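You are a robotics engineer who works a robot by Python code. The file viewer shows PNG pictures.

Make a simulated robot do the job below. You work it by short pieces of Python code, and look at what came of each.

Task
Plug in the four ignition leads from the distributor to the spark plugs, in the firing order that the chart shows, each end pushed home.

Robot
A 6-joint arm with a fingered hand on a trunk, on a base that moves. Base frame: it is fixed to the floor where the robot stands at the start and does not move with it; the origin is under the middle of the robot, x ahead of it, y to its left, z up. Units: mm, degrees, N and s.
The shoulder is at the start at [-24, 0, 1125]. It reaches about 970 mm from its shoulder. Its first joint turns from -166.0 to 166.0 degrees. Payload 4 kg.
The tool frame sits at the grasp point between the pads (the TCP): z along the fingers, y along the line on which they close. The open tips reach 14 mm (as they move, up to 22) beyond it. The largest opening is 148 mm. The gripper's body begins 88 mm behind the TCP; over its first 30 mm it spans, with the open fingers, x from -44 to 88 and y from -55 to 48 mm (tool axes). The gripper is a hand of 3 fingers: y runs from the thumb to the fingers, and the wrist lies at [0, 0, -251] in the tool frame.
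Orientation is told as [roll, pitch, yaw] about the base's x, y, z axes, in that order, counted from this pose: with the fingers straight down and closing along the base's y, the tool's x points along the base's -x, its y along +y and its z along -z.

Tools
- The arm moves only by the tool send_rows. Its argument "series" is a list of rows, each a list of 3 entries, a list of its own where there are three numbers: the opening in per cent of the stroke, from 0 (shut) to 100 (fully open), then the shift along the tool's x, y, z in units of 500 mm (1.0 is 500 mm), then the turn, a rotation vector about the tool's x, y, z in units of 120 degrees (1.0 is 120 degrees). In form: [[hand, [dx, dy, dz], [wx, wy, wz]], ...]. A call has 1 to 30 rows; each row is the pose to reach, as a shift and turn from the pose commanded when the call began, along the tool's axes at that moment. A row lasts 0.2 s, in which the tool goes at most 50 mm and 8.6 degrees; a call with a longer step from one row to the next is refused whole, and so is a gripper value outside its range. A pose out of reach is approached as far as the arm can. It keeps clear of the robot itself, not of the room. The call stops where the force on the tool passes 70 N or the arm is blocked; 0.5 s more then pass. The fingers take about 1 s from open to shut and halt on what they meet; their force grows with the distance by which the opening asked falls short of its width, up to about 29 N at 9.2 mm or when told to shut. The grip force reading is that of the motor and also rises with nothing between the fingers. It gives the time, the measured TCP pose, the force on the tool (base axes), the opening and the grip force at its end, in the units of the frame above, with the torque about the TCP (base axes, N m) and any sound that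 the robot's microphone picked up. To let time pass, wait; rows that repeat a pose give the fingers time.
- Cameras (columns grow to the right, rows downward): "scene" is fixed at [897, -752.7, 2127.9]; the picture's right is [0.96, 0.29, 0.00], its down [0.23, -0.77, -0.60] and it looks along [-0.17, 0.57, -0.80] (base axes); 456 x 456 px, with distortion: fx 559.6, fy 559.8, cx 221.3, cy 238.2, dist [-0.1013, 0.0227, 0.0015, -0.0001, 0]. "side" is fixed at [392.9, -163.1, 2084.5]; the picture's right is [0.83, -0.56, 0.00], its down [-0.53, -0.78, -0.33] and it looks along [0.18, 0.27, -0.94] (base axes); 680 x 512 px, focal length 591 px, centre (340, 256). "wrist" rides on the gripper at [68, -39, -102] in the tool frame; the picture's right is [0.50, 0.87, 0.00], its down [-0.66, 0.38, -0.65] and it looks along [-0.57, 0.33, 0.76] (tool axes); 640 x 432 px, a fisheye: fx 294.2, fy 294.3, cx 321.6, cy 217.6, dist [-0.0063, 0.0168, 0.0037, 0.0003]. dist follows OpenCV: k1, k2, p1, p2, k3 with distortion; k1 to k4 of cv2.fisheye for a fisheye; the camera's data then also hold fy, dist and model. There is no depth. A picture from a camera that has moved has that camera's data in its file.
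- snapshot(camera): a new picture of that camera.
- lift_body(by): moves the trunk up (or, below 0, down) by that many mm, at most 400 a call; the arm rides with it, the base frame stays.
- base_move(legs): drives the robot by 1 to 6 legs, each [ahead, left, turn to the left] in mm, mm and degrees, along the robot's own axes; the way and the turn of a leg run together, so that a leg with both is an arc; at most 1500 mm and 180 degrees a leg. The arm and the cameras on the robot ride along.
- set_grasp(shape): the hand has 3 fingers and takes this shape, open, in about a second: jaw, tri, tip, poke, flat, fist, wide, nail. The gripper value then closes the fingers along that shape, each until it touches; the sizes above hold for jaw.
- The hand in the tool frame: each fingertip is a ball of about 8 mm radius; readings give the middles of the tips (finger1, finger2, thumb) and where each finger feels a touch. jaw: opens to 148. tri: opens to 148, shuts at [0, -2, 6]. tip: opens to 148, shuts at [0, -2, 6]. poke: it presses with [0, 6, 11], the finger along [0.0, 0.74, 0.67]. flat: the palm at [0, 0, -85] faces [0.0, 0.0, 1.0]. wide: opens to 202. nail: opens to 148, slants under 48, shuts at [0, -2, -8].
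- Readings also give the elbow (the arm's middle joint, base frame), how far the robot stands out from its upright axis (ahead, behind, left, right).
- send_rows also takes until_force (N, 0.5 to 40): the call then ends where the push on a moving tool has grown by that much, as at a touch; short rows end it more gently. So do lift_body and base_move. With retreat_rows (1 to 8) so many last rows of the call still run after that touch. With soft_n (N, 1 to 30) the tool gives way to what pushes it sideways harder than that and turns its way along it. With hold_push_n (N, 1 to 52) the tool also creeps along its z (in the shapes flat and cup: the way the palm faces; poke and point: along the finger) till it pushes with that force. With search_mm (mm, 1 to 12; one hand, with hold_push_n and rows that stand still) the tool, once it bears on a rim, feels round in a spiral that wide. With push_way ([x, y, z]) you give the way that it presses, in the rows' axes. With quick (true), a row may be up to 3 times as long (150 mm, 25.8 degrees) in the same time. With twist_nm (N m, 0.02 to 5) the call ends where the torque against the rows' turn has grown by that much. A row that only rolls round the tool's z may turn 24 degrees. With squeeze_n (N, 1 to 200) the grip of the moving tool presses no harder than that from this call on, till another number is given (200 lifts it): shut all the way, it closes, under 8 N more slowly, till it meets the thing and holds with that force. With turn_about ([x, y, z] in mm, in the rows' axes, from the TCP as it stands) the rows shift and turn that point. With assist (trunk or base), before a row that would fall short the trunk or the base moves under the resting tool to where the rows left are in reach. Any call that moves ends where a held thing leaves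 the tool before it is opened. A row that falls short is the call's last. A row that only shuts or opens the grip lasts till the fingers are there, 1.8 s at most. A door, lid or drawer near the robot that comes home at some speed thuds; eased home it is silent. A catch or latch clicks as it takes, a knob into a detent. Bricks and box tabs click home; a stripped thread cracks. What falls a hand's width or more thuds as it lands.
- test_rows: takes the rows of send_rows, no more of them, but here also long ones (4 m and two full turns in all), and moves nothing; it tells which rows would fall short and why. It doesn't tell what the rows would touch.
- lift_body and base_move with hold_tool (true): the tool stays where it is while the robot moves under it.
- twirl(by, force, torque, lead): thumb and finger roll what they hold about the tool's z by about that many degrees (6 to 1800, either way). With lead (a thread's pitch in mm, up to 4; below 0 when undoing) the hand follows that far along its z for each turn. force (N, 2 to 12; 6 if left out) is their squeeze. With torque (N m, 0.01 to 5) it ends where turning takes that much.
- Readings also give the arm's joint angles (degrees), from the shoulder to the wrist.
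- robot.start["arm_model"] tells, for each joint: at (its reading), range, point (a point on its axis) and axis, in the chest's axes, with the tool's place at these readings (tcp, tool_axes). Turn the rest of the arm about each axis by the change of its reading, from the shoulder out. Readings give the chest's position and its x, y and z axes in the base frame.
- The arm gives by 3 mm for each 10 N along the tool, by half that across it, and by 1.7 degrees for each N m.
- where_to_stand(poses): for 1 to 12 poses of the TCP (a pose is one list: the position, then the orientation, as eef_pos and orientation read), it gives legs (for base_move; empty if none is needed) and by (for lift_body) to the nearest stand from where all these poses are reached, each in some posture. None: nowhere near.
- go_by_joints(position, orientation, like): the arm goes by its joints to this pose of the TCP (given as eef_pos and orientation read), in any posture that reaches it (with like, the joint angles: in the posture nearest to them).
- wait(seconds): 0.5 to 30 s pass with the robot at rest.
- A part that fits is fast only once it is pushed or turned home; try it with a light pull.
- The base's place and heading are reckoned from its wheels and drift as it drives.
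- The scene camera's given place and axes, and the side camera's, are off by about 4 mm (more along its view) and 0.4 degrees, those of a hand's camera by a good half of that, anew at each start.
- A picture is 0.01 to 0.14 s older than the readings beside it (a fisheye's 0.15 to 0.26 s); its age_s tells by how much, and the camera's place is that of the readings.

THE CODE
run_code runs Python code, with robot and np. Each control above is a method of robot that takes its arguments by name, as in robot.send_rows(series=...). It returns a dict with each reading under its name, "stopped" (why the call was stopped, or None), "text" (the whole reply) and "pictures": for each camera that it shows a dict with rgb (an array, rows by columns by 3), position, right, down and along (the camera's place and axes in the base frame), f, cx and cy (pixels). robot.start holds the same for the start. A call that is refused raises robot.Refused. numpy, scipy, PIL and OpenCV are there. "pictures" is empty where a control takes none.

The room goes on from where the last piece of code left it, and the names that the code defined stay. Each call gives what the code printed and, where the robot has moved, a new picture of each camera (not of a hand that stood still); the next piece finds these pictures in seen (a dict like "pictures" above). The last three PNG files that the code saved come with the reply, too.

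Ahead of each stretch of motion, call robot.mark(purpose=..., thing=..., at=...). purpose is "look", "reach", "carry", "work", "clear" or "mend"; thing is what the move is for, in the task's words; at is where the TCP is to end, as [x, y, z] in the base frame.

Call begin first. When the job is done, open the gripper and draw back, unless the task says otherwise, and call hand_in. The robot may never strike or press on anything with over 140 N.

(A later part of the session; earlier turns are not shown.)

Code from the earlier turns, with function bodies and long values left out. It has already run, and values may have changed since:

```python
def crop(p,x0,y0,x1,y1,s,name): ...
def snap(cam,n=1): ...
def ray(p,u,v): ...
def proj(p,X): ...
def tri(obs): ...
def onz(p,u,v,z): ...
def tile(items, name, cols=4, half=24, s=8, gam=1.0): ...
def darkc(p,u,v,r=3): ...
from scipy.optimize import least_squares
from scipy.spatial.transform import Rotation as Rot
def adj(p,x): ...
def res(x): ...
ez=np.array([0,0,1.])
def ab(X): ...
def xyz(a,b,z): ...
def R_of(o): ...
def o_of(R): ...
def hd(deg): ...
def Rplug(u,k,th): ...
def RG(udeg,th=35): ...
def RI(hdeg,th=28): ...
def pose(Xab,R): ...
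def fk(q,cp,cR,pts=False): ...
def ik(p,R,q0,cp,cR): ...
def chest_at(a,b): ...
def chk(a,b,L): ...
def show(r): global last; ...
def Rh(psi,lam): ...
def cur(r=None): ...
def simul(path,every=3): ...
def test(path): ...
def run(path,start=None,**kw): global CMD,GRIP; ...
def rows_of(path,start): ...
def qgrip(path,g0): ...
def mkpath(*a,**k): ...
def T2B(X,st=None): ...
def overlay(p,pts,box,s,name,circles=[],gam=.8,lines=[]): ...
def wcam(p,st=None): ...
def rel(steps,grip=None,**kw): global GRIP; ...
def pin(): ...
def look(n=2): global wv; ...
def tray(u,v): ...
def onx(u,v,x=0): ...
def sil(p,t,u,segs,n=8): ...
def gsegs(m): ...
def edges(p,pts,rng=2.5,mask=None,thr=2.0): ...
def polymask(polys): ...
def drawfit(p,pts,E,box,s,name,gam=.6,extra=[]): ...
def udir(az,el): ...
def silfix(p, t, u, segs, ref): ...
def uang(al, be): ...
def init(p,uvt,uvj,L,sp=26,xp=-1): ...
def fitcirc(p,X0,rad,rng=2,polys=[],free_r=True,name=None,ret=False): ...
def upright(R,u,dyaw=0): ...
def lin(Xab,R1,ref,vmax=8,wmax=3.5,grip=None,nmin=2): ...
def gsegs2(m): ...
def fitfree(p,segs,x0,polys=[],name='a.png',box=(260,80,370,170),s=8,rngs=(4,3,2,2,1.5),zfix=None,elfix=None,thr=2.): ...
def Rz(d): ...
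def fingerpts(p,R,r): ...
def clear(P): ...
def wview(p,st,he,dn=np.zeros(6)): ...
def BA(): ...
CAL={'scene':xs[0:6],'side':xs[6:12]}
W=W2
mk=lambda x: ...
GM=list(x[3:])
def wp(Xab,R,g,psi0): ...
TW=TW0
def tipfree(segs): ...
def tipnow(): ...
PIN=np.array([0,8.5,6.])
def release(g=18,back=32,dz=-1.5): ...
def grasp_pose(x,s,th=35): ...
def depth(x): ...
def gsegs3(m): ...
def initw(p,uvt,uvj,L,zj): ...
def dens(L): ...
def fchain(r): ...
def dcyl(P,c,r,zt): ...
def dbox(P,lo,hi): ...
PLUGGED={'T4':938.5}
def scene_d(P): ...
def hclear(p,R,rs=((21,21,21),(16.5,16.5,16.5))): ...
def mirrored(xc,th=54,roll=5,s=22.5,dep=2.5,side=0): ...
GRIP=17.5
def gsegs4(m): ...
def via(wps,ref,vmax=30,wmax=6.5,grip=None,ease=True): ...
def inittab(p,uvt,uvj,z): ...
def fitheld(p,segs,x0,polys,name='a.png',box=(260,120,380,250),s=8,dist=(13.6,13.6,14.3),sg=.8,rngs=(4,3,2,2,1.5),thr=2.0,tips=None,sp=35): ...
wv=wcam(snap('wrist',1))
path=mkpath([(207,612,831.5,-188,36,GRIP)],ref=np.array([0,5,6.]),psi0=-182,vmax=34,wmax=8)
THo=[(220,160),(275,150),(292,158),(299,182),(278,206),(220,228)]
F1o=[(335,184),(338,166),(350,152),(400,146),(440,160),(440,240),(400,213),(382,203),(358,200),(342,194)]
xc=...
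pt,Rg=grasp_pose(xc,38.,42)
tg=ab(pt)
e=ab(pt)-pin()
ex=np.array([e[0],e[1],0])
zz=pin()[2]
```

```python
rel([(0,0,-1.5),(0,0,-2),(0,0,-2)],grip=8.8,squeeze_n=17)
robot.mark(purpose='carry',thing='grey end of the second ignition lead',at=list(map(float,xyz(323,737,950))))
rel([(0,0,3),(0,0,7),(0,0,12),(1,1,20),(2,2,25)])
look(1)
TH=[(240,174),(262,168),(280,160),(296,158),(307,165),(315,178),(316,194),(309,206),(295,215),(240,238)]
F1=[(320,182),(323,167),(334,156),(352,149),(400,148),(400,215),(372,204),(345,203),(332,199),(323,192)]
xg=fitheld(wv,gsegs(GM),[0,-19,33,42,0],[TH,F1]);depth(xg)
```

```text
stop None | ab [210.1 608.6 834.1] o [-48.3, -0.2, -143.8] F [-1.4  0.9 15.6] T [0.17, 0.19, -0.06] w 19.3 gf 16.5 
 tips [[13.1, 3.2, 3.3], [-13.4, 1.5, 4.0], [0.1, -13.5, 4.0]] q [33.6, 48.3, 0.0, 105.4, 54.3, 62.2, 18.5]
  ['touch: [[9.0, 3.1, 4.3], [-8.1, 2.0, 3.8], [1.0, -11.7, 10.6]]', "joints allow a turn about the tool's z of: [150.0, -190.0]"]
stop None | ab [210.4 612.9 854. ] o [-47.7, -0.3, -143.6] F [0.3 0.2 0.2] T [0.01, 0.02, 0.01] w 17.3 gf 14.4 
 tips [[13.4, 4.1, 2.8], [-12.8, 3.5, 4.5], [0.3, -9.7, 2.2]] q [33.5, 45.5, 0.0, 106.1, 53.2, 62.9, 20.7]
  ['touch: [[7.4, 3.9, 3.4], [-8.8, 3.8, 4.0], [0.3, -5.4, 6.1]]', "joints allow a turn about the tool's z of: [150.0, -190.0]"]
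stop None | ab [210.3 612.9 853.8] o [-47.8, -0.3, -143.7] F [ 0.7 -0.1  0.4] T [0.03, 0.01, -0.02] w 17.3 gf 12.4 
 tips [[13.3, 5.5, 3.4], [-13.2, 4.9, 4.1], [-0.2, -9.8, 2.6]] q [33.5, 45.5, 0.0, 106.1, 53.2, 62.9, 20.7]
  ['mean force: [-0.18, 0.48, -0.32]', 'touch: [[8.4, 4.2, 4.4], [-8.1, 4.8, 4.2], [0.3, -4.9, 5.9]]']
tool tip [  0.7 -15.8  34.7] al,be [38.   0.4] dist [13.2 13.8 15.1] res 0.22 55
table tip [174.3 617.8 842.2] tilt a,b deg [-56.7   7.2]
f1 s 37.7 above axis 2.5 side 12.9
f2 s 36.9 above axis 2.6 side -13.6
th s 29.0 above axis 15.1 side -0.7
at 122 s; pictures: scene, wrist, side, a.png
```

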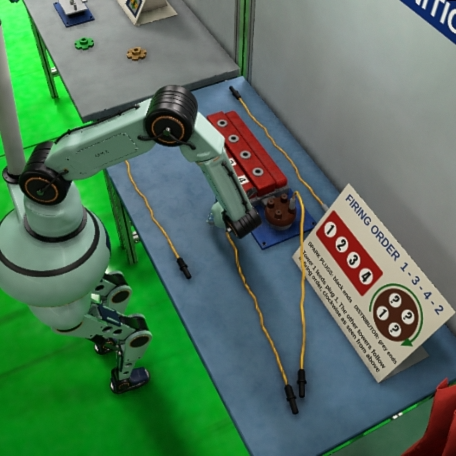

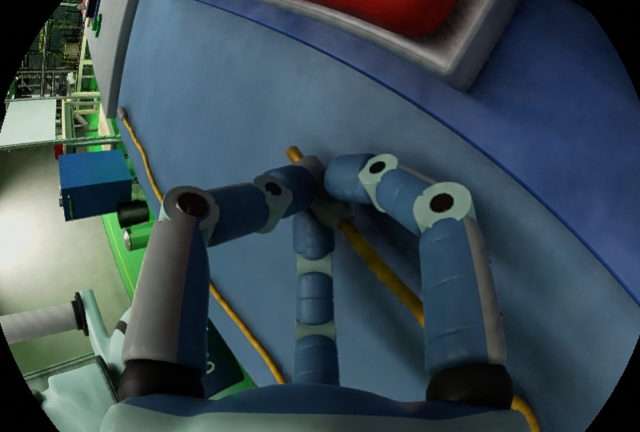

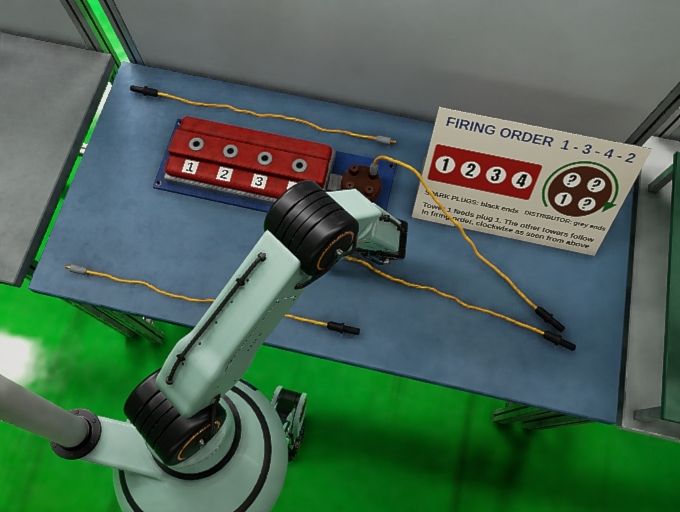

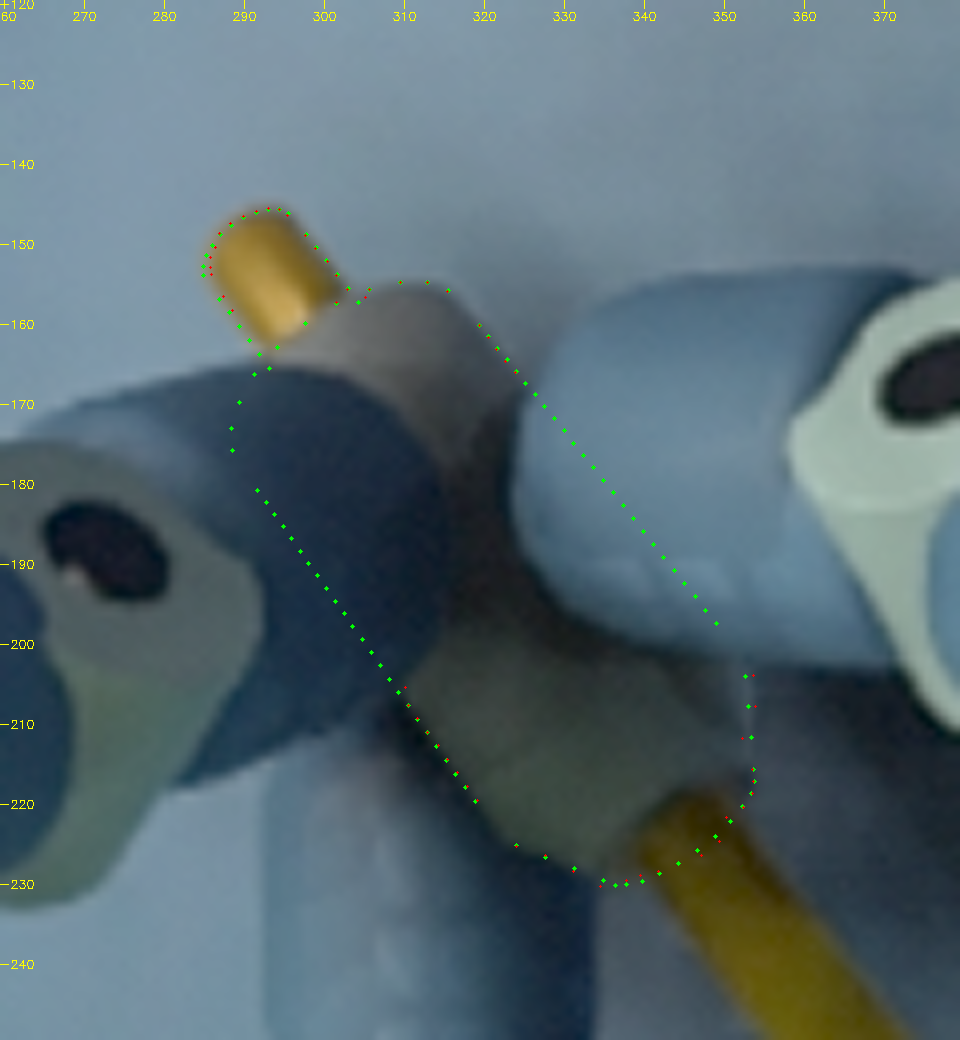

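```python
TIP=xg[:3].copy();t0=tipnow()
path=mkpath([(235,650,915,-165,30,GRIP),(315,722,935,-132,-24,GRIP),(333.8,740.3,913,-126,-38.5,GRIP)],ref=TIP,psi0=-187,vmax=38,wmax=7.6)
simul(path,4);print([hclear(p,R,((14,14,10),))[0] for g,p,R in path]);test(path)
```

```text
0 [218. 619. 866.] [ 33.  44.   0. 103.  49.  64.  24.] 0.0
4 [269. 661. 940.] [28. 37.  0. 88. 25. 70. 33.] 0.0
8 [294. 694. 963.] [21. 30.  0. 91.  7. 56. 33.] 0.0
12 [311. 718. 973.] [ 16.  23.   0. 106. -15.  28.  42.] 0.0
16 [329. 732. 950.] [  15.   24.    0.  118. -117.   13.  136.] 0.0
rows 17 max joint step 41.2
[29.7, 35.2, 37.3, 45.1, 49.8, 49.7, 47.4, 47.6, 49.4, 52.2, 55.2, 53.9, 49.5, 44.8, 35.5, 27.3, 23.5]
every row is in reach
fingertips at the last pose, as now bent (base frame): [[764.0, 273.0, 949.0], [767.0, 247.0, 949.0], [754.0, 258.0, 941.0]]
at 122 s; pictures: scene, wrist, side
```

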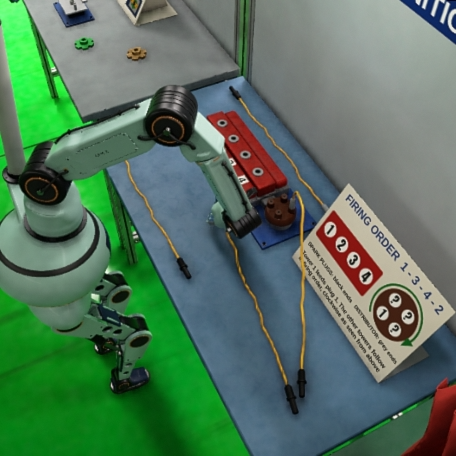

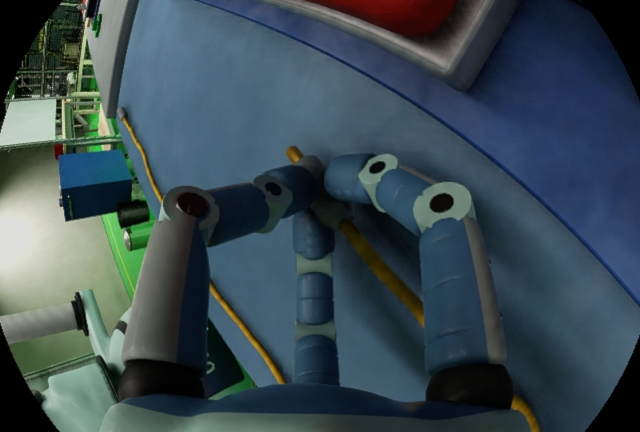

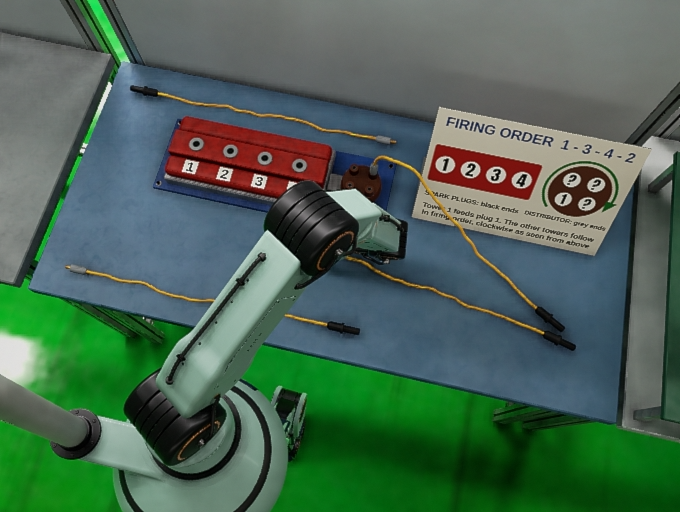

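```python
path=mkpath([(235,650,915,-172,28,GRIP),(315,722,935,-147,-26,GRIP),(333.8,740.3,912,-141,-38.5,GRIP)],ref=TIP,psi0=-187,vmax=38,wmax=7.6)
run(path);look(1)
xg=fitheld(wv,gsegs(GM),xg,[TH,F1],rngs=(5,4,3,2,1.5));depth(xg)
c=fitcirc(wv,TW['T2'],3.7,2.5);print(c)
overlay(wv,[xyz(*c[0])],(230,100,390,260),5,'b.png',gam=.6)
```

```text
stop None | ab [327.4 733.6 948.4] o [38.3, 0.1, -97.8] F [0.4 0.1 0.6] T [0.01, 0.03, 0.03] w 16.8 gf 14.3 
 tips [[11.1, 5.1, 2.8], [-13.2, 4.9, 4.1], [-0.4, -10.1, 3.2]] q [10.7, 26.1, 0.0, 114.3, -86.2, 22.9, 121.0]
  ['touch: [[7.7, 4.7, 4.0], [-8.2, 6.0, 3.7], [0.3, -4.6, 7.7]]', "joints allow a turn about the tool's z of: [50.0, -290.0]"]
stop None | ab [327.6 733.6 948.7] o [38.3, 0.0, -97.8] F [ 0.  -0.7 -0.5] T [0.05, 0.0, 0.0] w 16.8 gf 14.1 
 tips [[11.9, 6.5, 3.0], [-13.2, 4.9, 4.1], [0.1, -10.3, 3.8]] q [10.7, 26.1, 0.0, 114.3, -86.2, 22.9, 121.0]
  ['mean force: [-0.16, 0.14, -0.26]', 'touch: [[8.8, 5.1, 3.5], [-8.5, 5.9, 4.3], [0.2, -4.6, 8.1]]']
tool tip [  4.  -17.8  32.4] al,be [46.   6.5] dist [12.9 13.8 15.4] res 0.26 51
table tip [329.9 740.5 912.3] tilt a,b deg [-10.    0.3]
f1 s 36.8 above axis 4.2 side 12.1
f2 s 37.7 above axis 4.5 side -13.0
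th s 25.5 above axis 15.3 side -1.0
(array([335.1, 741.9, 902.9]), np.float64(3.8727000055376646))
at 128 s; pictures: scene, wrist, side, a.png, b.png
```

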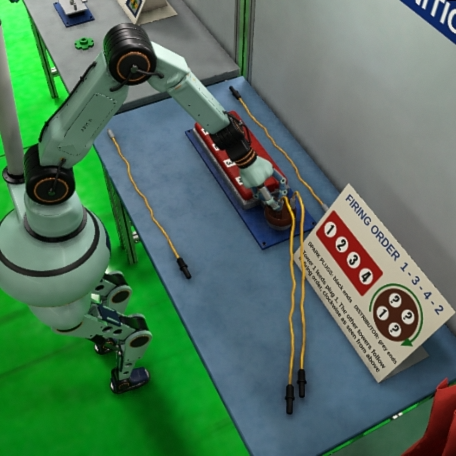

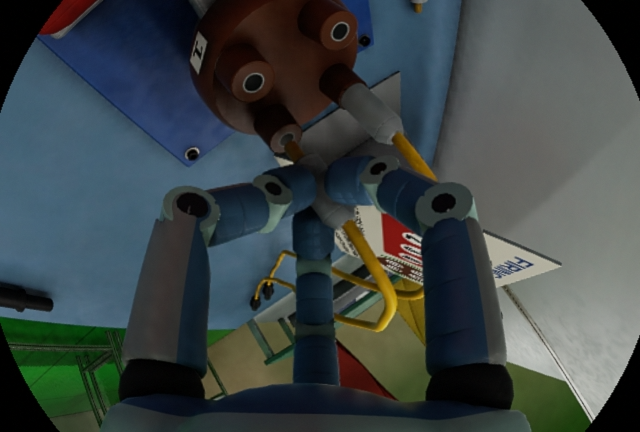

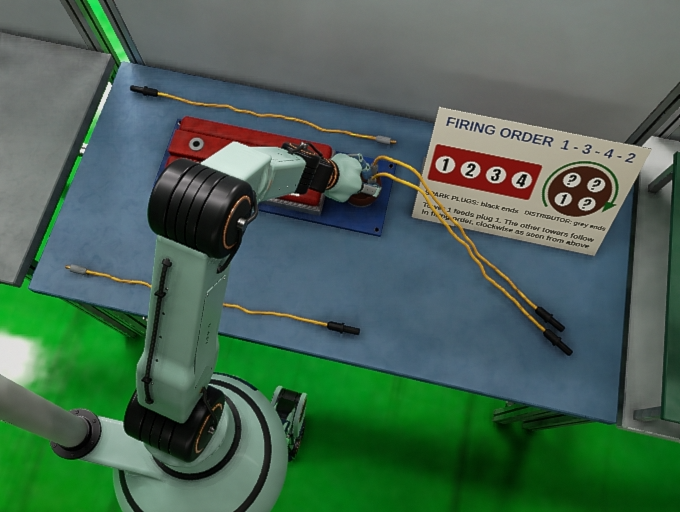

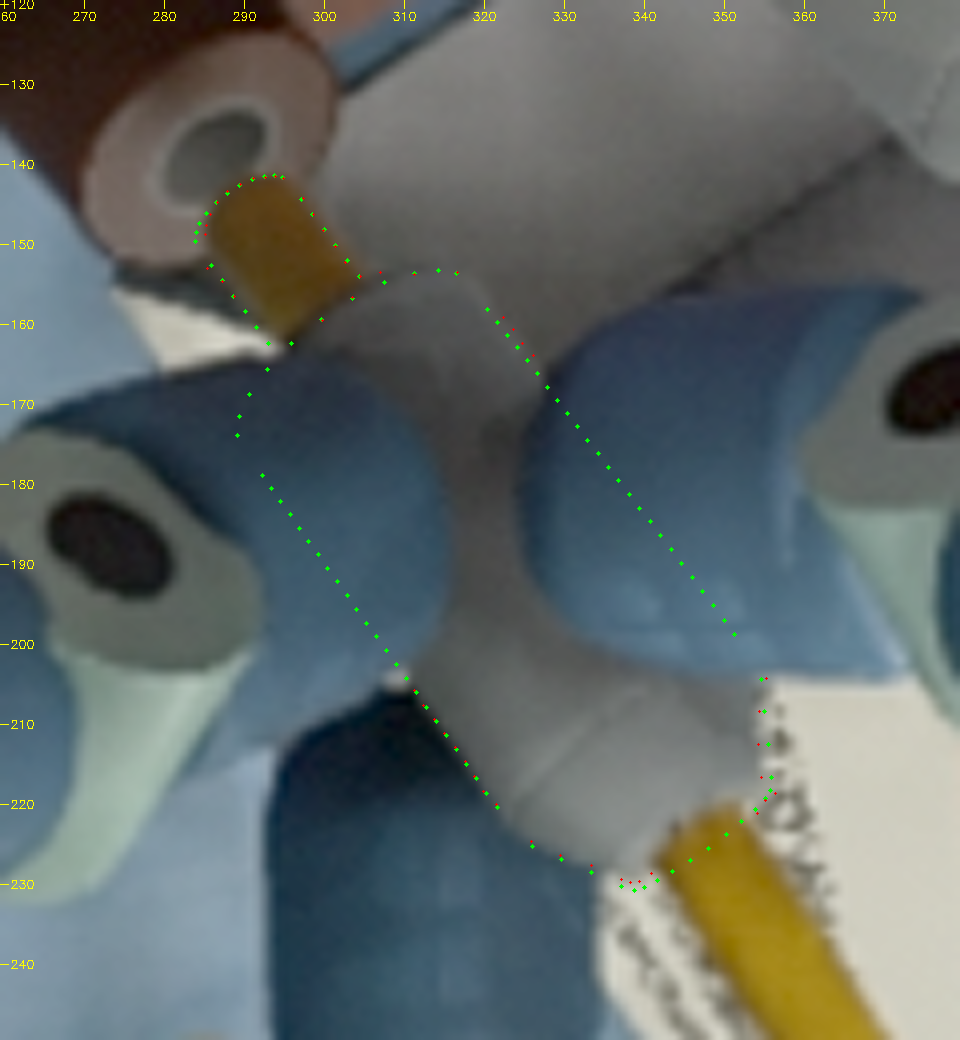

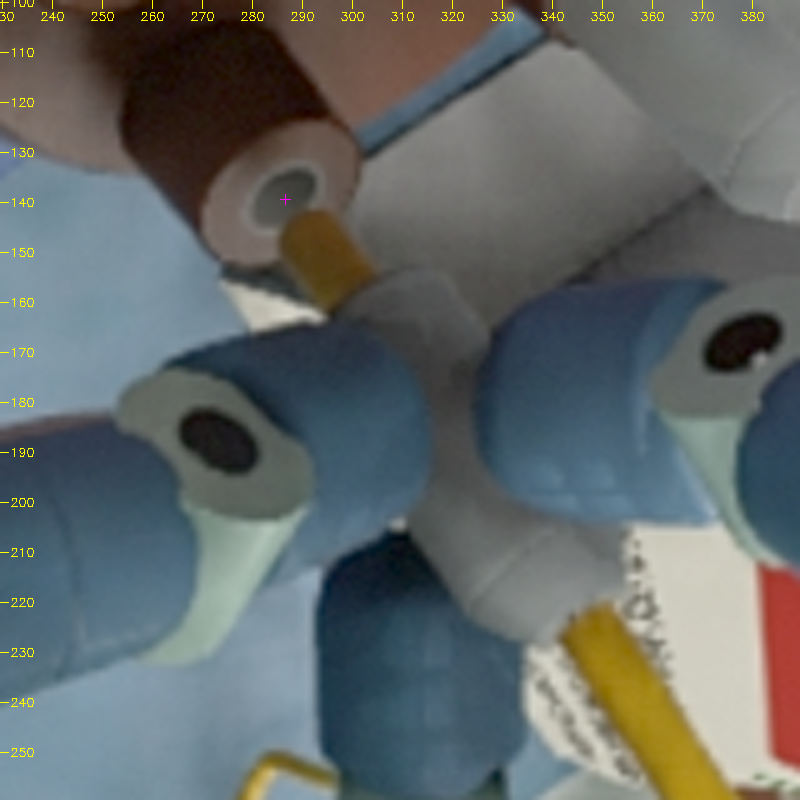

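```python
TW={'T1':np.array([289.7,740.0,902.6]),'T3':np.array([289.7,784.1,902.6]),'T4':np.array([333.8,784.3,902.6]),'T2':np.array([333.8,740.2,902.6])}
def fitset(p,Xs,rad,rng=2.5,polys=[],sz=1.5):
    uv=[proj(p,xyz(*fitcirc(p,X,rad,rng,polys)[0])) for X in Xs]
    f=lambda d:np.r_[(np.array([proj(p,xyz(*(X+d))) for X in Xs])-uv).ravel()/.4,d[2]/sz]
    s=least_squares(f,np.zeros(3));print('set offset',s.x,'res',np.abs(s.fun[:-1]).max().round(1));return s.x
d=fitset(wv,[TW['T1'],TW['T2'],TW['T3']],3.7);H=TW['T2']+d
R1=upright(cur()[1],uang(*xg[3:5]))
robot.mark(purpose='work',thing='grey end of the second ignition lead',at=list(map(float,xyz(*H)-13*ez-R1@xg[:3])))
run(lin(H+[0,0,4],R1,xg[:3],wmax=4));look(1)
xg=fitheld(wv,gsegs(GM),xg,[TH,F1],rngs=(4,3,2,1.5));depth(xg)
d=fitset(wv,[TW['T1'],TW['T3']],3.7);H2=TW['T2']+d;print(H,H2)
overlay(wv,[xyz(*H2)],(230,100,390,260),5,'b.png',gam=.6)
```

```text
set offset [-1.1  1.4  2.2] res 0.7
stop None | ab [324.9 734.4 943.9] o [46.2, -6.9, -98.2] F [ 0.3 -0.1 -0.3] T [0.07, 0.04, -0.01] w 16.7 gf 9.3 
 tips [[10.8, 5.1, 3.0], [-12.0, 0.8, 2.8], [0.2, -7.2, 2.2]] q [6.0, 29.3, 0.0, 114.9, -95.9, 34.7, 130.3]
  ['touch: [[7.7, 8.2, 12.2], [-7.6, 2.1, 11.4], [-0.4, -5.8, 7.7]]', "joints allow a turn about the tool's z of: [40.0, -300.0]"]
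stop None | ab [324.9 734.3 943.6] o [46.1, -6.7, -98.2] F [ 0.3 -0.1 -0.4] T [0.06, 0.0, -0.01] w 15.8 gf 10.1 
 tips [[9.8, 4.8, 3.7], [-12.0, 0.8, 2.8], [0.2, -7.2, 2.2]] q [6.0, 29.3, 0.0, 114.9, -96.0, 34.7, 130.4]
  ['mean force: [0.21, 0.02, -0.06]', 'touch: [[5.9, 7.9, 11.8], [-7.3, 1.6, 11.0], [-0.2, -6.0, 8.3]]']
tool tip [  4.9 -20.4  32.3] al,be [49.8 11.4] dist [13.4 13.1 14.5] res 0.29 35
table tip [331.7 740.5 906.2] tilt a,b deg [-5.8  1.4]
f1 s 36.0 above axis 5.6 side 12.2
f2 s 37.9 above axis 8.8 side -9.6
th s 29.8 above axis 14.4 side 1.2
set offset [-0.6  1.4  1.7] res 0.4
[332.7 741.6 904.8] [333.2 741.6 904.3]
at 130 s; pictures: scene, wrist, side, a.png, b.png
```

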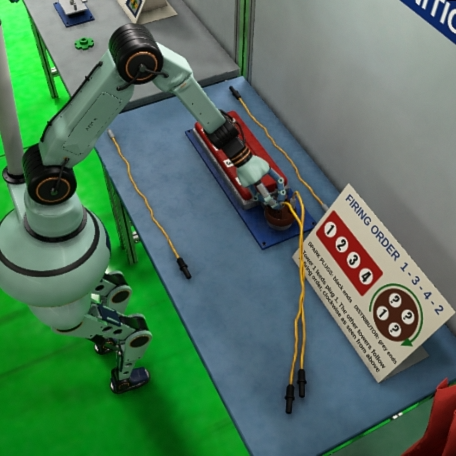

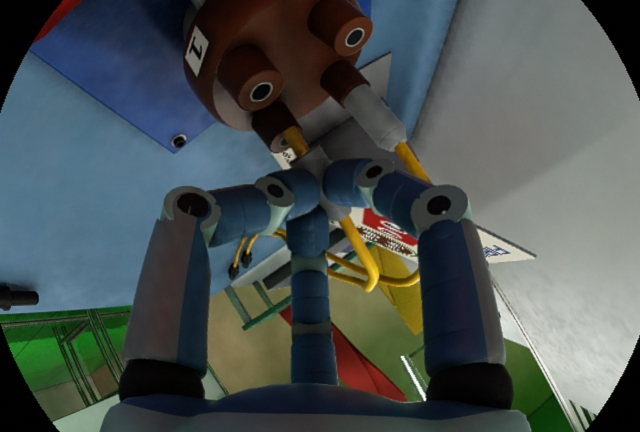

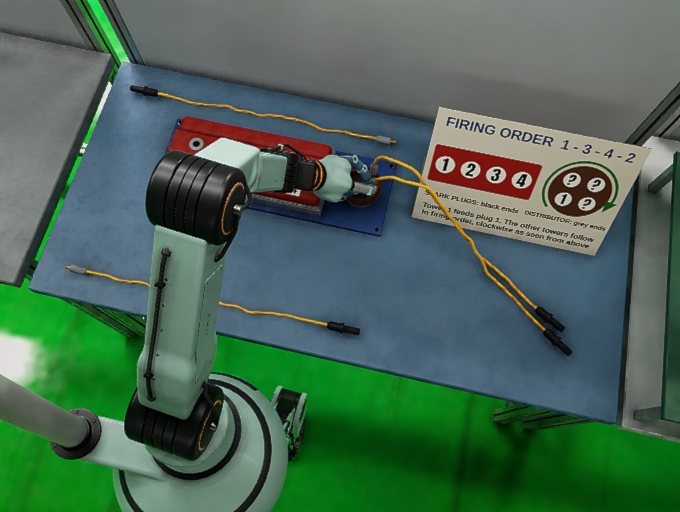

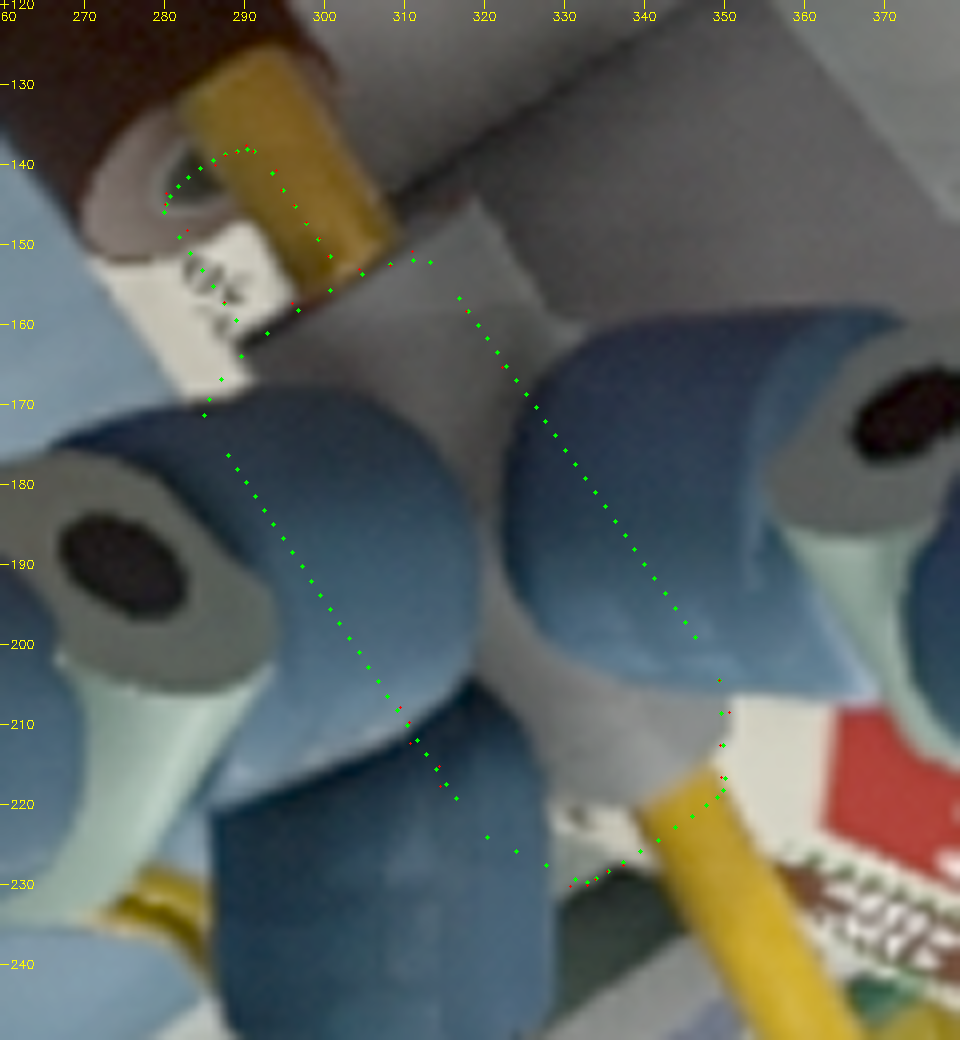

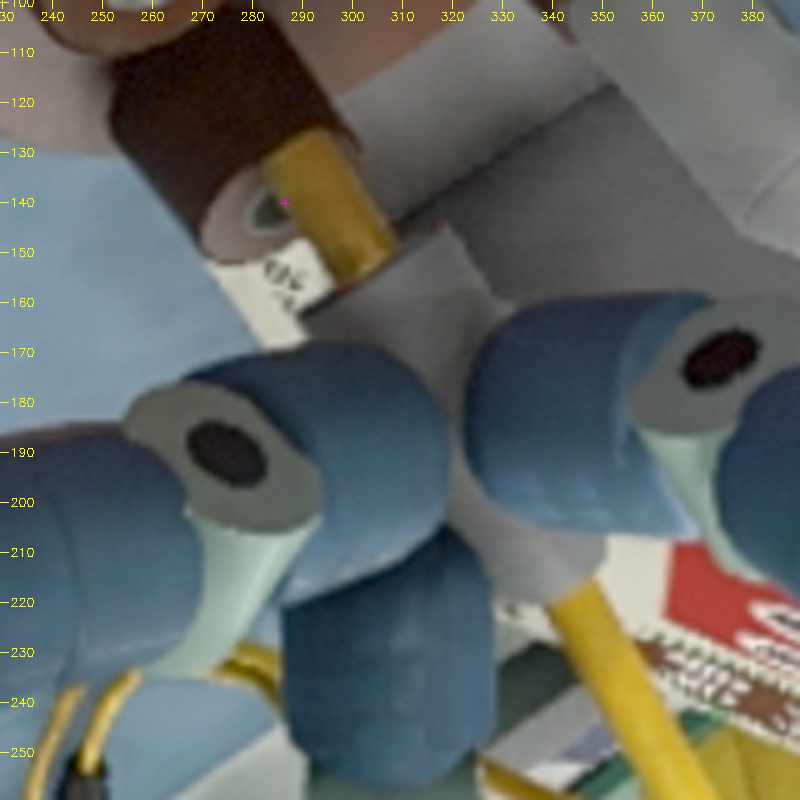

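```python
def gsegs5(m):
    rp,Lp,rb,Lc,L,rt=m
    return [('side',1,rp,Lp-1,rp),('rim',0,rp,'near'),('rim',Lp,rb,'near'),('side',Lp,rb,Lc,rb),('side',Lc,rb,L,rt)]
TH2=[(240,180),(266,172),(280,167),(298,166),(311,170),(320,180),(322,200),(329,212),(330,260),(240,260)]
x0=init(wv,(287.5,129.5),(343,216),49,sp=38,xp=-1);print(x0)
xg=fitheld(wv,gsegs5(GM),x0,[TH2,[(320,182),(323,169),(334,159),(352,155),(400,154),(400,215),(372,208),(345,208),(330,201),(321,192)]],box=(260,110,380,240),rngs=(3,2,1.5));depth(xg)
ut=uang(*xg[3:5]);fm=np.mean(last['fingertips'],0);dv=fm-xg[:3];kt=dv-(dv@ut)*ut;kt/=np.linalg.norm(kt);print('hand side',kt)
def Rmap(ut,kt,uw,kw):
    kw=kw-(kw@uw)*uw;kw/=np.linalg.norm(kw);kt=kt-(kt@ut)*ut;kt=kt/np.linalg.norm(kt)
    return np.stack([uw,kw,np.cross(uw,kw)],1)@np.stack([ut,kt,np.cross(ut,kt)],1).T
REF=xg[:3]-20*ut
Rend=Rmap(ut,kt,udir(127,6),ez);Rmid=Rmap(ut,kt,udir(165,-25),ez)
P0=ab(T2B(REF))[0];print(P0,ab(Rend[:,2]))
path=via([((312,700,918),Rmap(ut,kt,udir(185,-45),ez)),((300,668,878),Rmap(ut,kt,udir(150,-10),ez)),((298,670,843),Rend)],REF,vmax=34,wmax=7.8)
simul(path,3);print([hclear(p,R,((12,12,8),))[0] for g,p,R in path])
print([round(float(min(d[0] for d in scene_d(ab(p+R@xg[:3])[None]).values())),0) for g,p,R in path])
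```

```text
[ 14.8 -23.8  25.5  67.7  24.1]
tool tip [ 16.7 -24.   23.3] al,be [69.1 30. ] dist [13.6 14.1 14. ] res 0.4 42
table tip [317.1 744.4 908.4] tilt a,b deg [-29.6   5.9]
f1 s 32.8 above axis 8.0 side 10.9
f2 s 40.8 above axis 10.3 side -9.7
th s 28.4 above axis 13.7 side -2.7
hand side [-0.  -0.4 -0.9]
[327.4 742.3 925.4] [-0.4  0.2 -0.9]
0 [324. 731. 944.] [  6.  29.   0. 113. -88.  34. 123.] 0.0
3 [316. 710. 941.] [  7.  32.   0.  99. -44.  47.  83.] 0.0
6 [313. 691. 932.] [ 12.  36.   0.  89. -22.  58.  70.] 0.0
9 [312. 671. 912.] [20. 37.  0. 90. -1. 57. 62.] 0.0
12 [311. 662. 887.] [28. 39.  0. 93. 20. 55. 54.] 0.0
15 [309. 658. 859.] [ 34.  40.   0. 101.  43.  47.  44.] 0.0
16 [309. 658. 855.] [ 35.  41.   0. 102.  46.  46.  42.] 0.0
rows 17 max joint step 18.1
[23.4, 27.1, 29.5, 28.2, 27.3, 27.7, 29.5, 31.6, 30.7, 27.2, 23.4, 20.3, 22.7, 28.9, 22.5, 14.7, 10.7]
[10.0, 15.0, 18.0, 22.0, 25.0, 29.0, 33.0, 37.0, 41.0, 44.0, 46.0, 46.0, 42.0, 34.0, 26.0, 20.0, 17.0]
at 130 s; pictures: a.png
```

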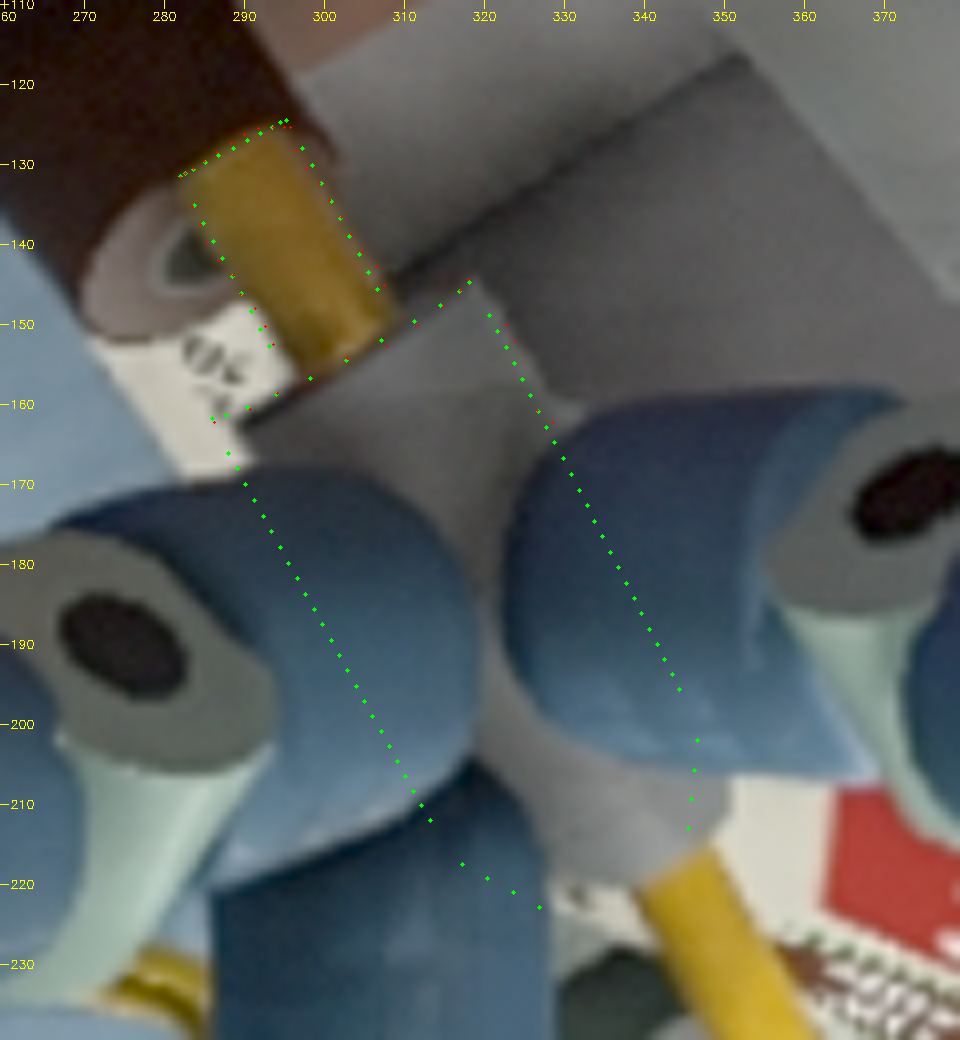

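```python
robot.mark(purpose='mend',thing='grey end of the second ignition lead',at=list(map(float,path[-1][1])))
r=run(path);look(1)
overlay(wv,[],(220,80,420,280),5,'b.png',gam=.6,lines=[np.array([xyz(a,668.5,828.5) for a in range(230,381,10)]),np.array([xyz(a,668.5,819) for a in range(230,381,10)])])
```

```text
stop stopped in row 4: the held thing left the tool; the commanded pose is now the measured one | ab [319.7 718.2 942.7] o [35.7, -11.8, -103.8] F [0.4 0.2 0.4] T [0.0, -0.02, 0.0] w 12.5 gf 10.7 
 tips [[6.0, 3.1, 1.8], [-6.8, 2.8, 3.1], [0.2, -7.2, 2.2]] q [6.1, 29.7, 0.0, 107.0, -62.9, 38.1, 100.0]
  ["joints allow a turn about the tool's z of: [70.0, -270.0]", 'stopped in row 4: the held thing left the tool; the commanded pose is now the measured one']
stop None | ab [319.8 719.9 942.5] o [35.7, -11.8, -103.8] F [ 0.9 -0.2 -0.3] T [0.02, 0.02, 0.02] w 12.5 gf 0.1 
 tips [[12.4, 7.3, 6.2], [-11.2, 7.2, 5.8], [0.5, -13.7, 5.9]] q [6.1, 29.7, 0.0, 107.0, -63.0, 38.1, 100.1]
  ['mean force: [-0.17, 0.07, -0.13]']
at 133 s; pictures: scene, wrist, side, b.png
```

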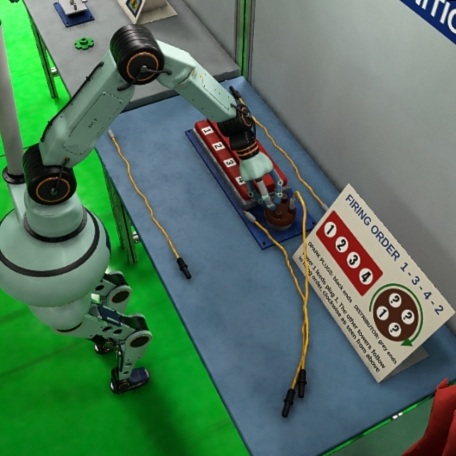

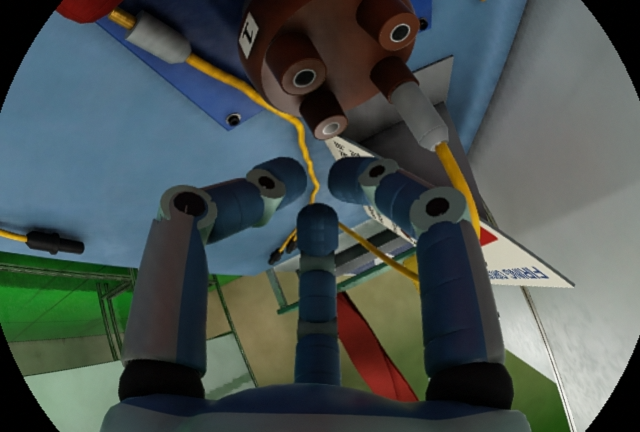

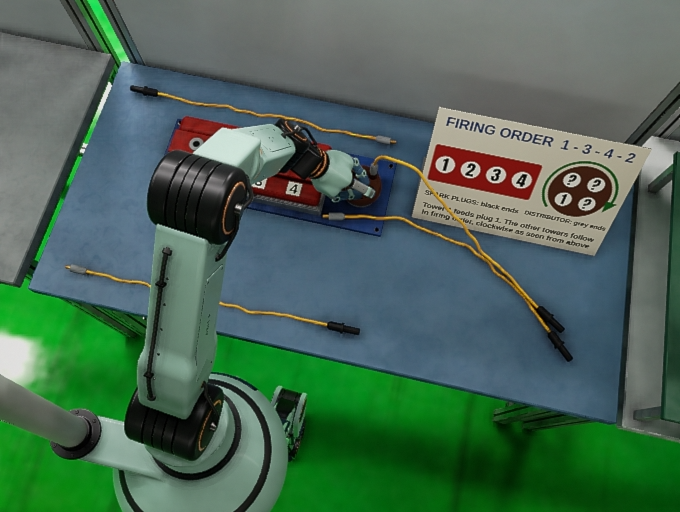

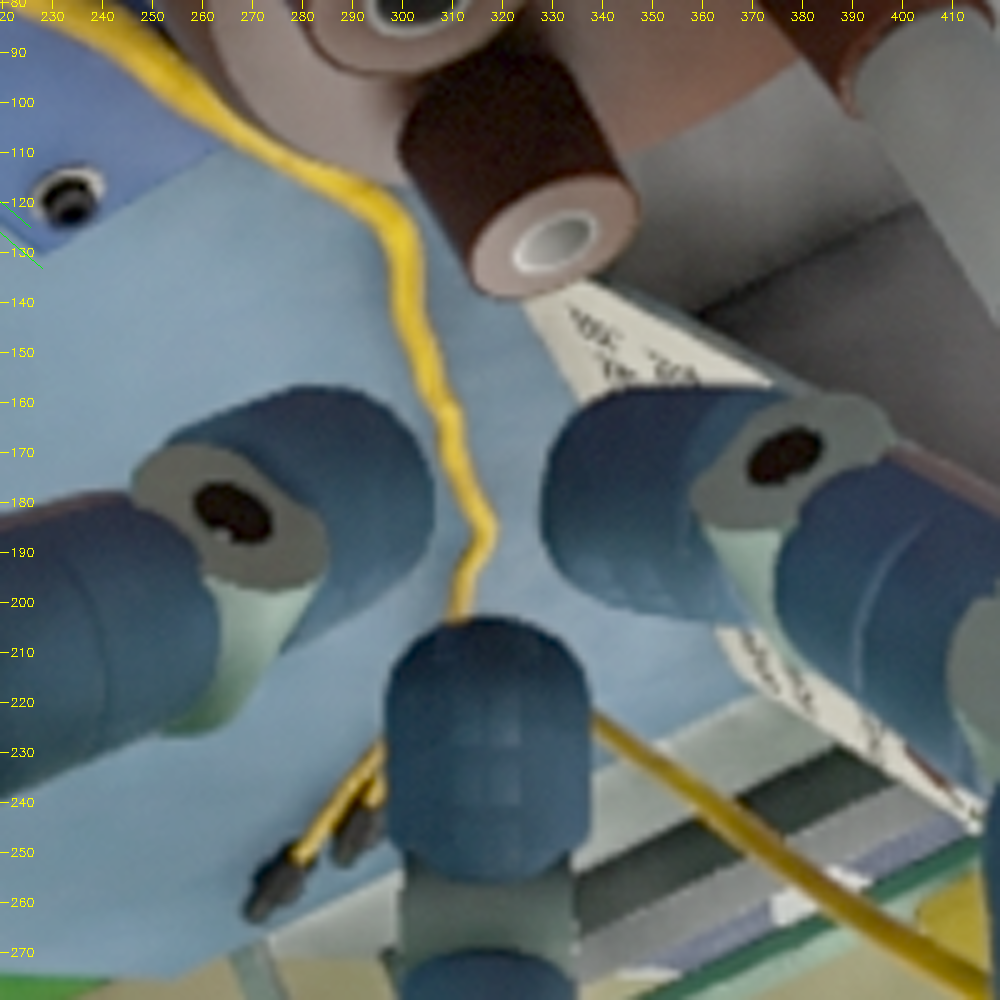

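```python
w8=wv
print(initw(wv,(113,14),(190,58),49,837))
xc=fitfree(wv,gsegs(GM),inittab(wv,(113,14),(190,58),837),[[(40,-5),(125,-5),(112,12),(100,25),(60,25)]],box=(85,0,245,110),s=6,elfix=0,rngs=(5,4,3,2,1.5))
uc=udir(*xc[3:])
for s in(0,13,35,49):print(s,ab(xyz(*xc[:3])-s*uc))
print('edge',[ab(onz(wv,*uv,828.5)) for uv in((227,130.5),(150,62))],'screw',ab(onz(wv,233.5,120.5,830)))
overlay(wv,[],(60,0,330,200),4,'b.png',gam=.7,lines=[np.array([xyz(a,668.5,828.5) for a in range(200,381,10)]),np.array([xyz(381,b,828.5) for b in range(668,800,10)])])
s1=snap('side',3);c1=snap('scene',3)
print([ab(onz(adj(s1,CAL['side']),*uv,825)) for uv in((400,218),(430,228),(470,248),(510,282),(540,318),(557,340),(570,360))])
```

```text
[array([ 244.6,  678.8,  828.7, -163.5,   -9.3]), array([ 244.6,  678.8,  828.7, -163.5,   -9.3])]
len 52.3
tip [240.3 682.6 837.6] az,el [-168.3    0. ] res 0.16 90
0 [240.3 682.6 837.6]
13 [253.  685.2 837.6]
35 [274.6 689.7 837.6]
49 [288.3 692.5 837.6]
edge [array([376.6, 669.7, 828.5]), array([283. , 671.8, 828.5])] screw [369.  680.4 830. ]
[array([415.6, 721.2, 825. ]), array([487.5, 712.6, 825. ]), array([584.7, 685.3, 825. ]), array([684.1, 626. , 825. ]), array([759. , 559.4, 825. ]), array([800.6, 519.4, 825. ]), array([832.3, 482.7, 825. ])]
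at 133 s; pictures: a.png, b.png
```

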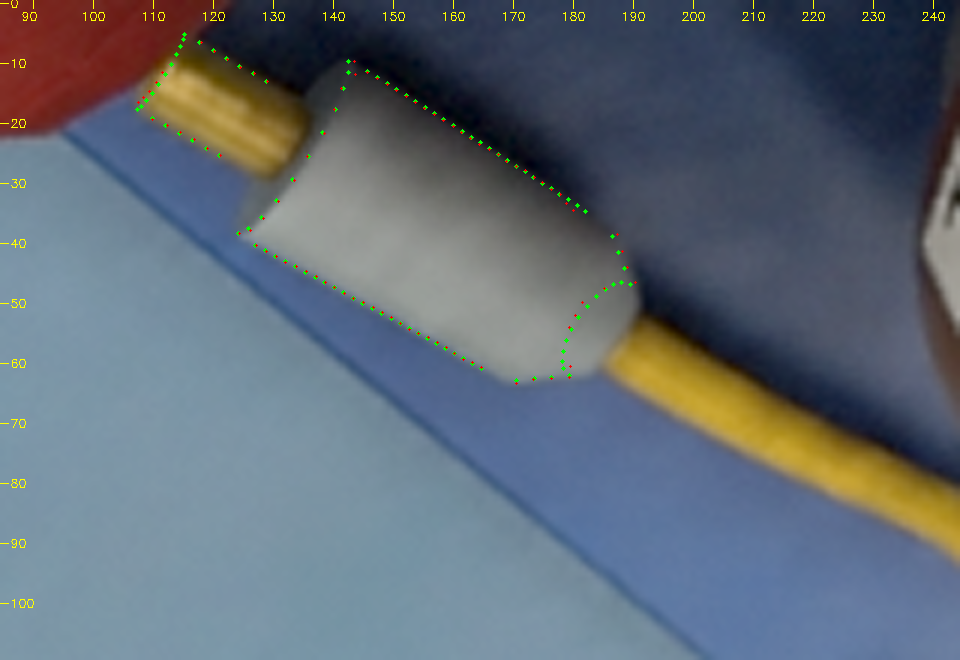

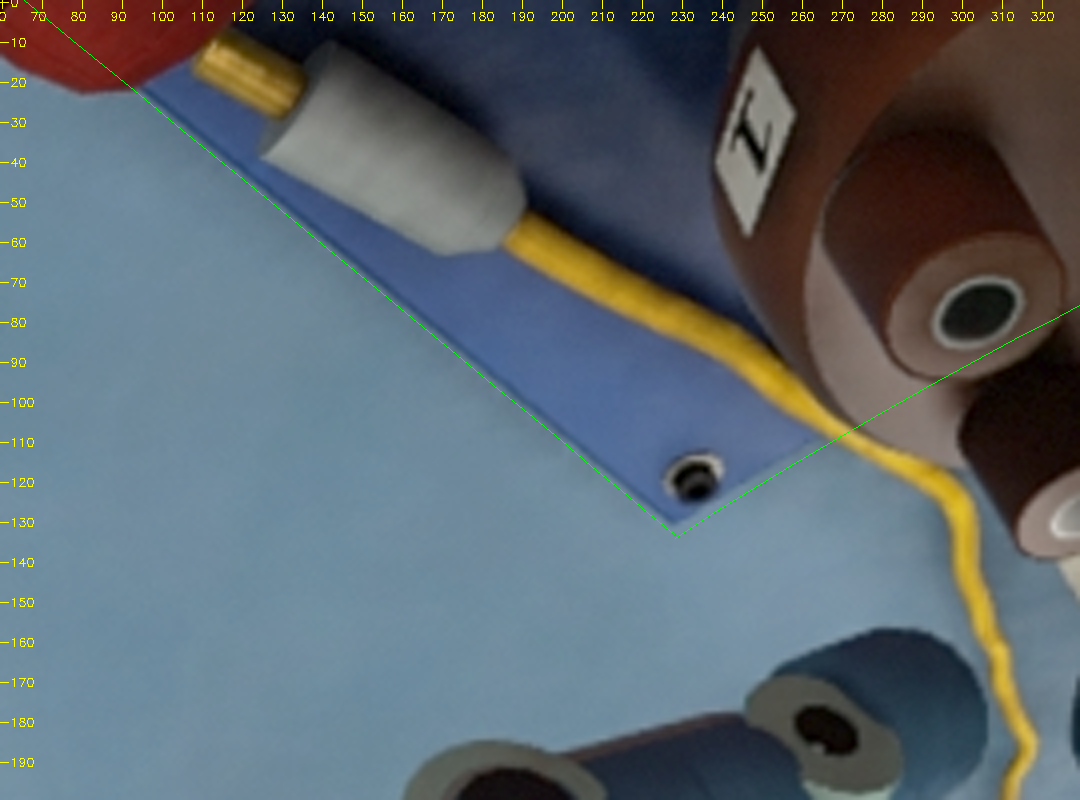

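```python
def scene_d(P):
    D={k:dcyl(P,t,10,902.6) for k,t in TW.items()}
    for k in D:D[k]=np.maximum(D[k],880-P[:,2])
    for k,zt in PLUGGED.items():D['boot'+k]=np.maximum(dcyl(P,ab(W[k]),8.5 if k[0]=='T' else 11,zt),895-P[:,2])
    dr=np.hypot(P[:,0]-311.7,P[:,1]-762)-43;dz=np.abs(P[:,2]-872)-14.5
    D['cap']=np.hypot(np.clip(dr,0,None),np.clip(dz,0,None))+np.minimum(np.maximum(dr,dz),0)
    D['dbase']=dcyl(P,(311.7,762),38,860)
    D['ridge']=dbox(P,(-131,732,800),(229.5,792,901.5));D['cover']=dbox(P,(-131,697,800),(230,827,886));D['block']=dbox(P,(-140,692,800),(240,832,858))
    D['plate']=dbox(P,(-168,669.5,700),(380,857,827))+.8;D['table']=P[:,2]-819+.8
    return D
ptc=ab(xyz(*xc[:3])-33*uc)+[0,-1,-2]
for hdg in(140,150,160,170):
    for th in(35,42,50):
        Rv=Rplug(hd(hdg),ez,th);p=xyz(ptc[0],ptc[1],837.5)-Rv@PIN
        print(hdg,th,hclear(p,Rv,((22,22,22),(17,17,17))),end=' | ')
    print()
for a0 in(255,265,275):
  for hdg in(160,168,176):
    u=hd(hdg);k2=Rot.from_rotvec(u*np.radians(17)).as_matrix()@ez
    Rv=Rplug(u,k2,38);p=xyz(a0,672,835.5)-4*k2-Rv@PIN
    print(a0,hdg,ab(k2),hclear(p,Rv,((19.5,19.5,19.5),(16.5,16.5,16.5))),ab(T2B([[16,9,5],[-16,9,5]],(p,Rv))).round(1).tolist())
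```

```text
140 35 (0.5, 'plate') | 140 42 (0.9, 'plate') | 140 50 (1.4, 'plate') | 
150 35 (0.5, 'plate') | 150 42 (0.9, 'plate') | 150 50 (1.4, 'plate') | 
160 35 (0.5, 'plate') | 160 42 (-2.4, 'cap') | 160 50 (-5.3, 'cap') | 
170 35 (-8.7, 'dbase') | 170 42 (-9.5, 'dbase') | 170 50 (-13.1, 'cap') | 
255 160 [0.1 0.3 1. ] (-9.6, 'plate') [[260.9, 685.0, 827.2], [250.4, 656.2, 836.6]]
255 168 [0.1 0.3 1. ] (-9.6, 'plate') [[259.0, 685.7, 827.2], [252.7, 655.7, 836.6]]
255 176 [0.  0.3 1. ] (-9.6, 'plate') [[257.1, 686.1, 827.2], [254.9, 655.6, 836.6]]
265 160 [0.1 0.3 1. ] (-9.6, 'plate') [[270.9, 685.0, 827.2], [260.4, 656.2, 836.6]]
265 168 [0.1 0.3 1. ] (-9.6, 'plate') [[269.0, 685.7, 827.2], [262.7, 655.7, 836.6]]
265 176 [0.  0.3 1. ] (-9.6, 'plate') [[267.1, 686.1, 827.2], [264.9, 655.6, 836.6]]
275 160 [0.1 0.3 1. ] (-9.6, 'plate') [[280.9, 685.0, 827.2], [270.4, 656.2, 836.6]]
275 168 [0.1 0.3 1. ] (-9.6, 'plate') [[279.0, 685.7, 827.2], [272.7, 655.7, 836.6]]
275 176 [0.  0.3 1. ] (-9.6, 'plate') [[277.1, 686.1, 827.2], [274.9, 655.6, 836.6]]
at 133 s; pictures: none, as the robot has not moved
```

```python
import inspect
from PIL import Image
ps=snap('side',3);pc=snap('scene',3);pw=snap('wrist',2)
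Image.fromarray(np.clip(ps['rgb'],0,255).astype(np.uint8)).resize((1360,1024),Image.LANCZOS).save('a.png')
Image.fromarray(np.clip(pc['rgb'],0,255).astype(np.uint8)).resize((1140,1140),Image.LANCZOS).save('b.png')
Image.fromarray(np.clip(pw['rgb'],0,255).astype(np.uint8)).resize((1280,864),Image.LANCZOS).save('c.png')
```

```text
at 133 s; pictures: a.png, b.png, c.png
```

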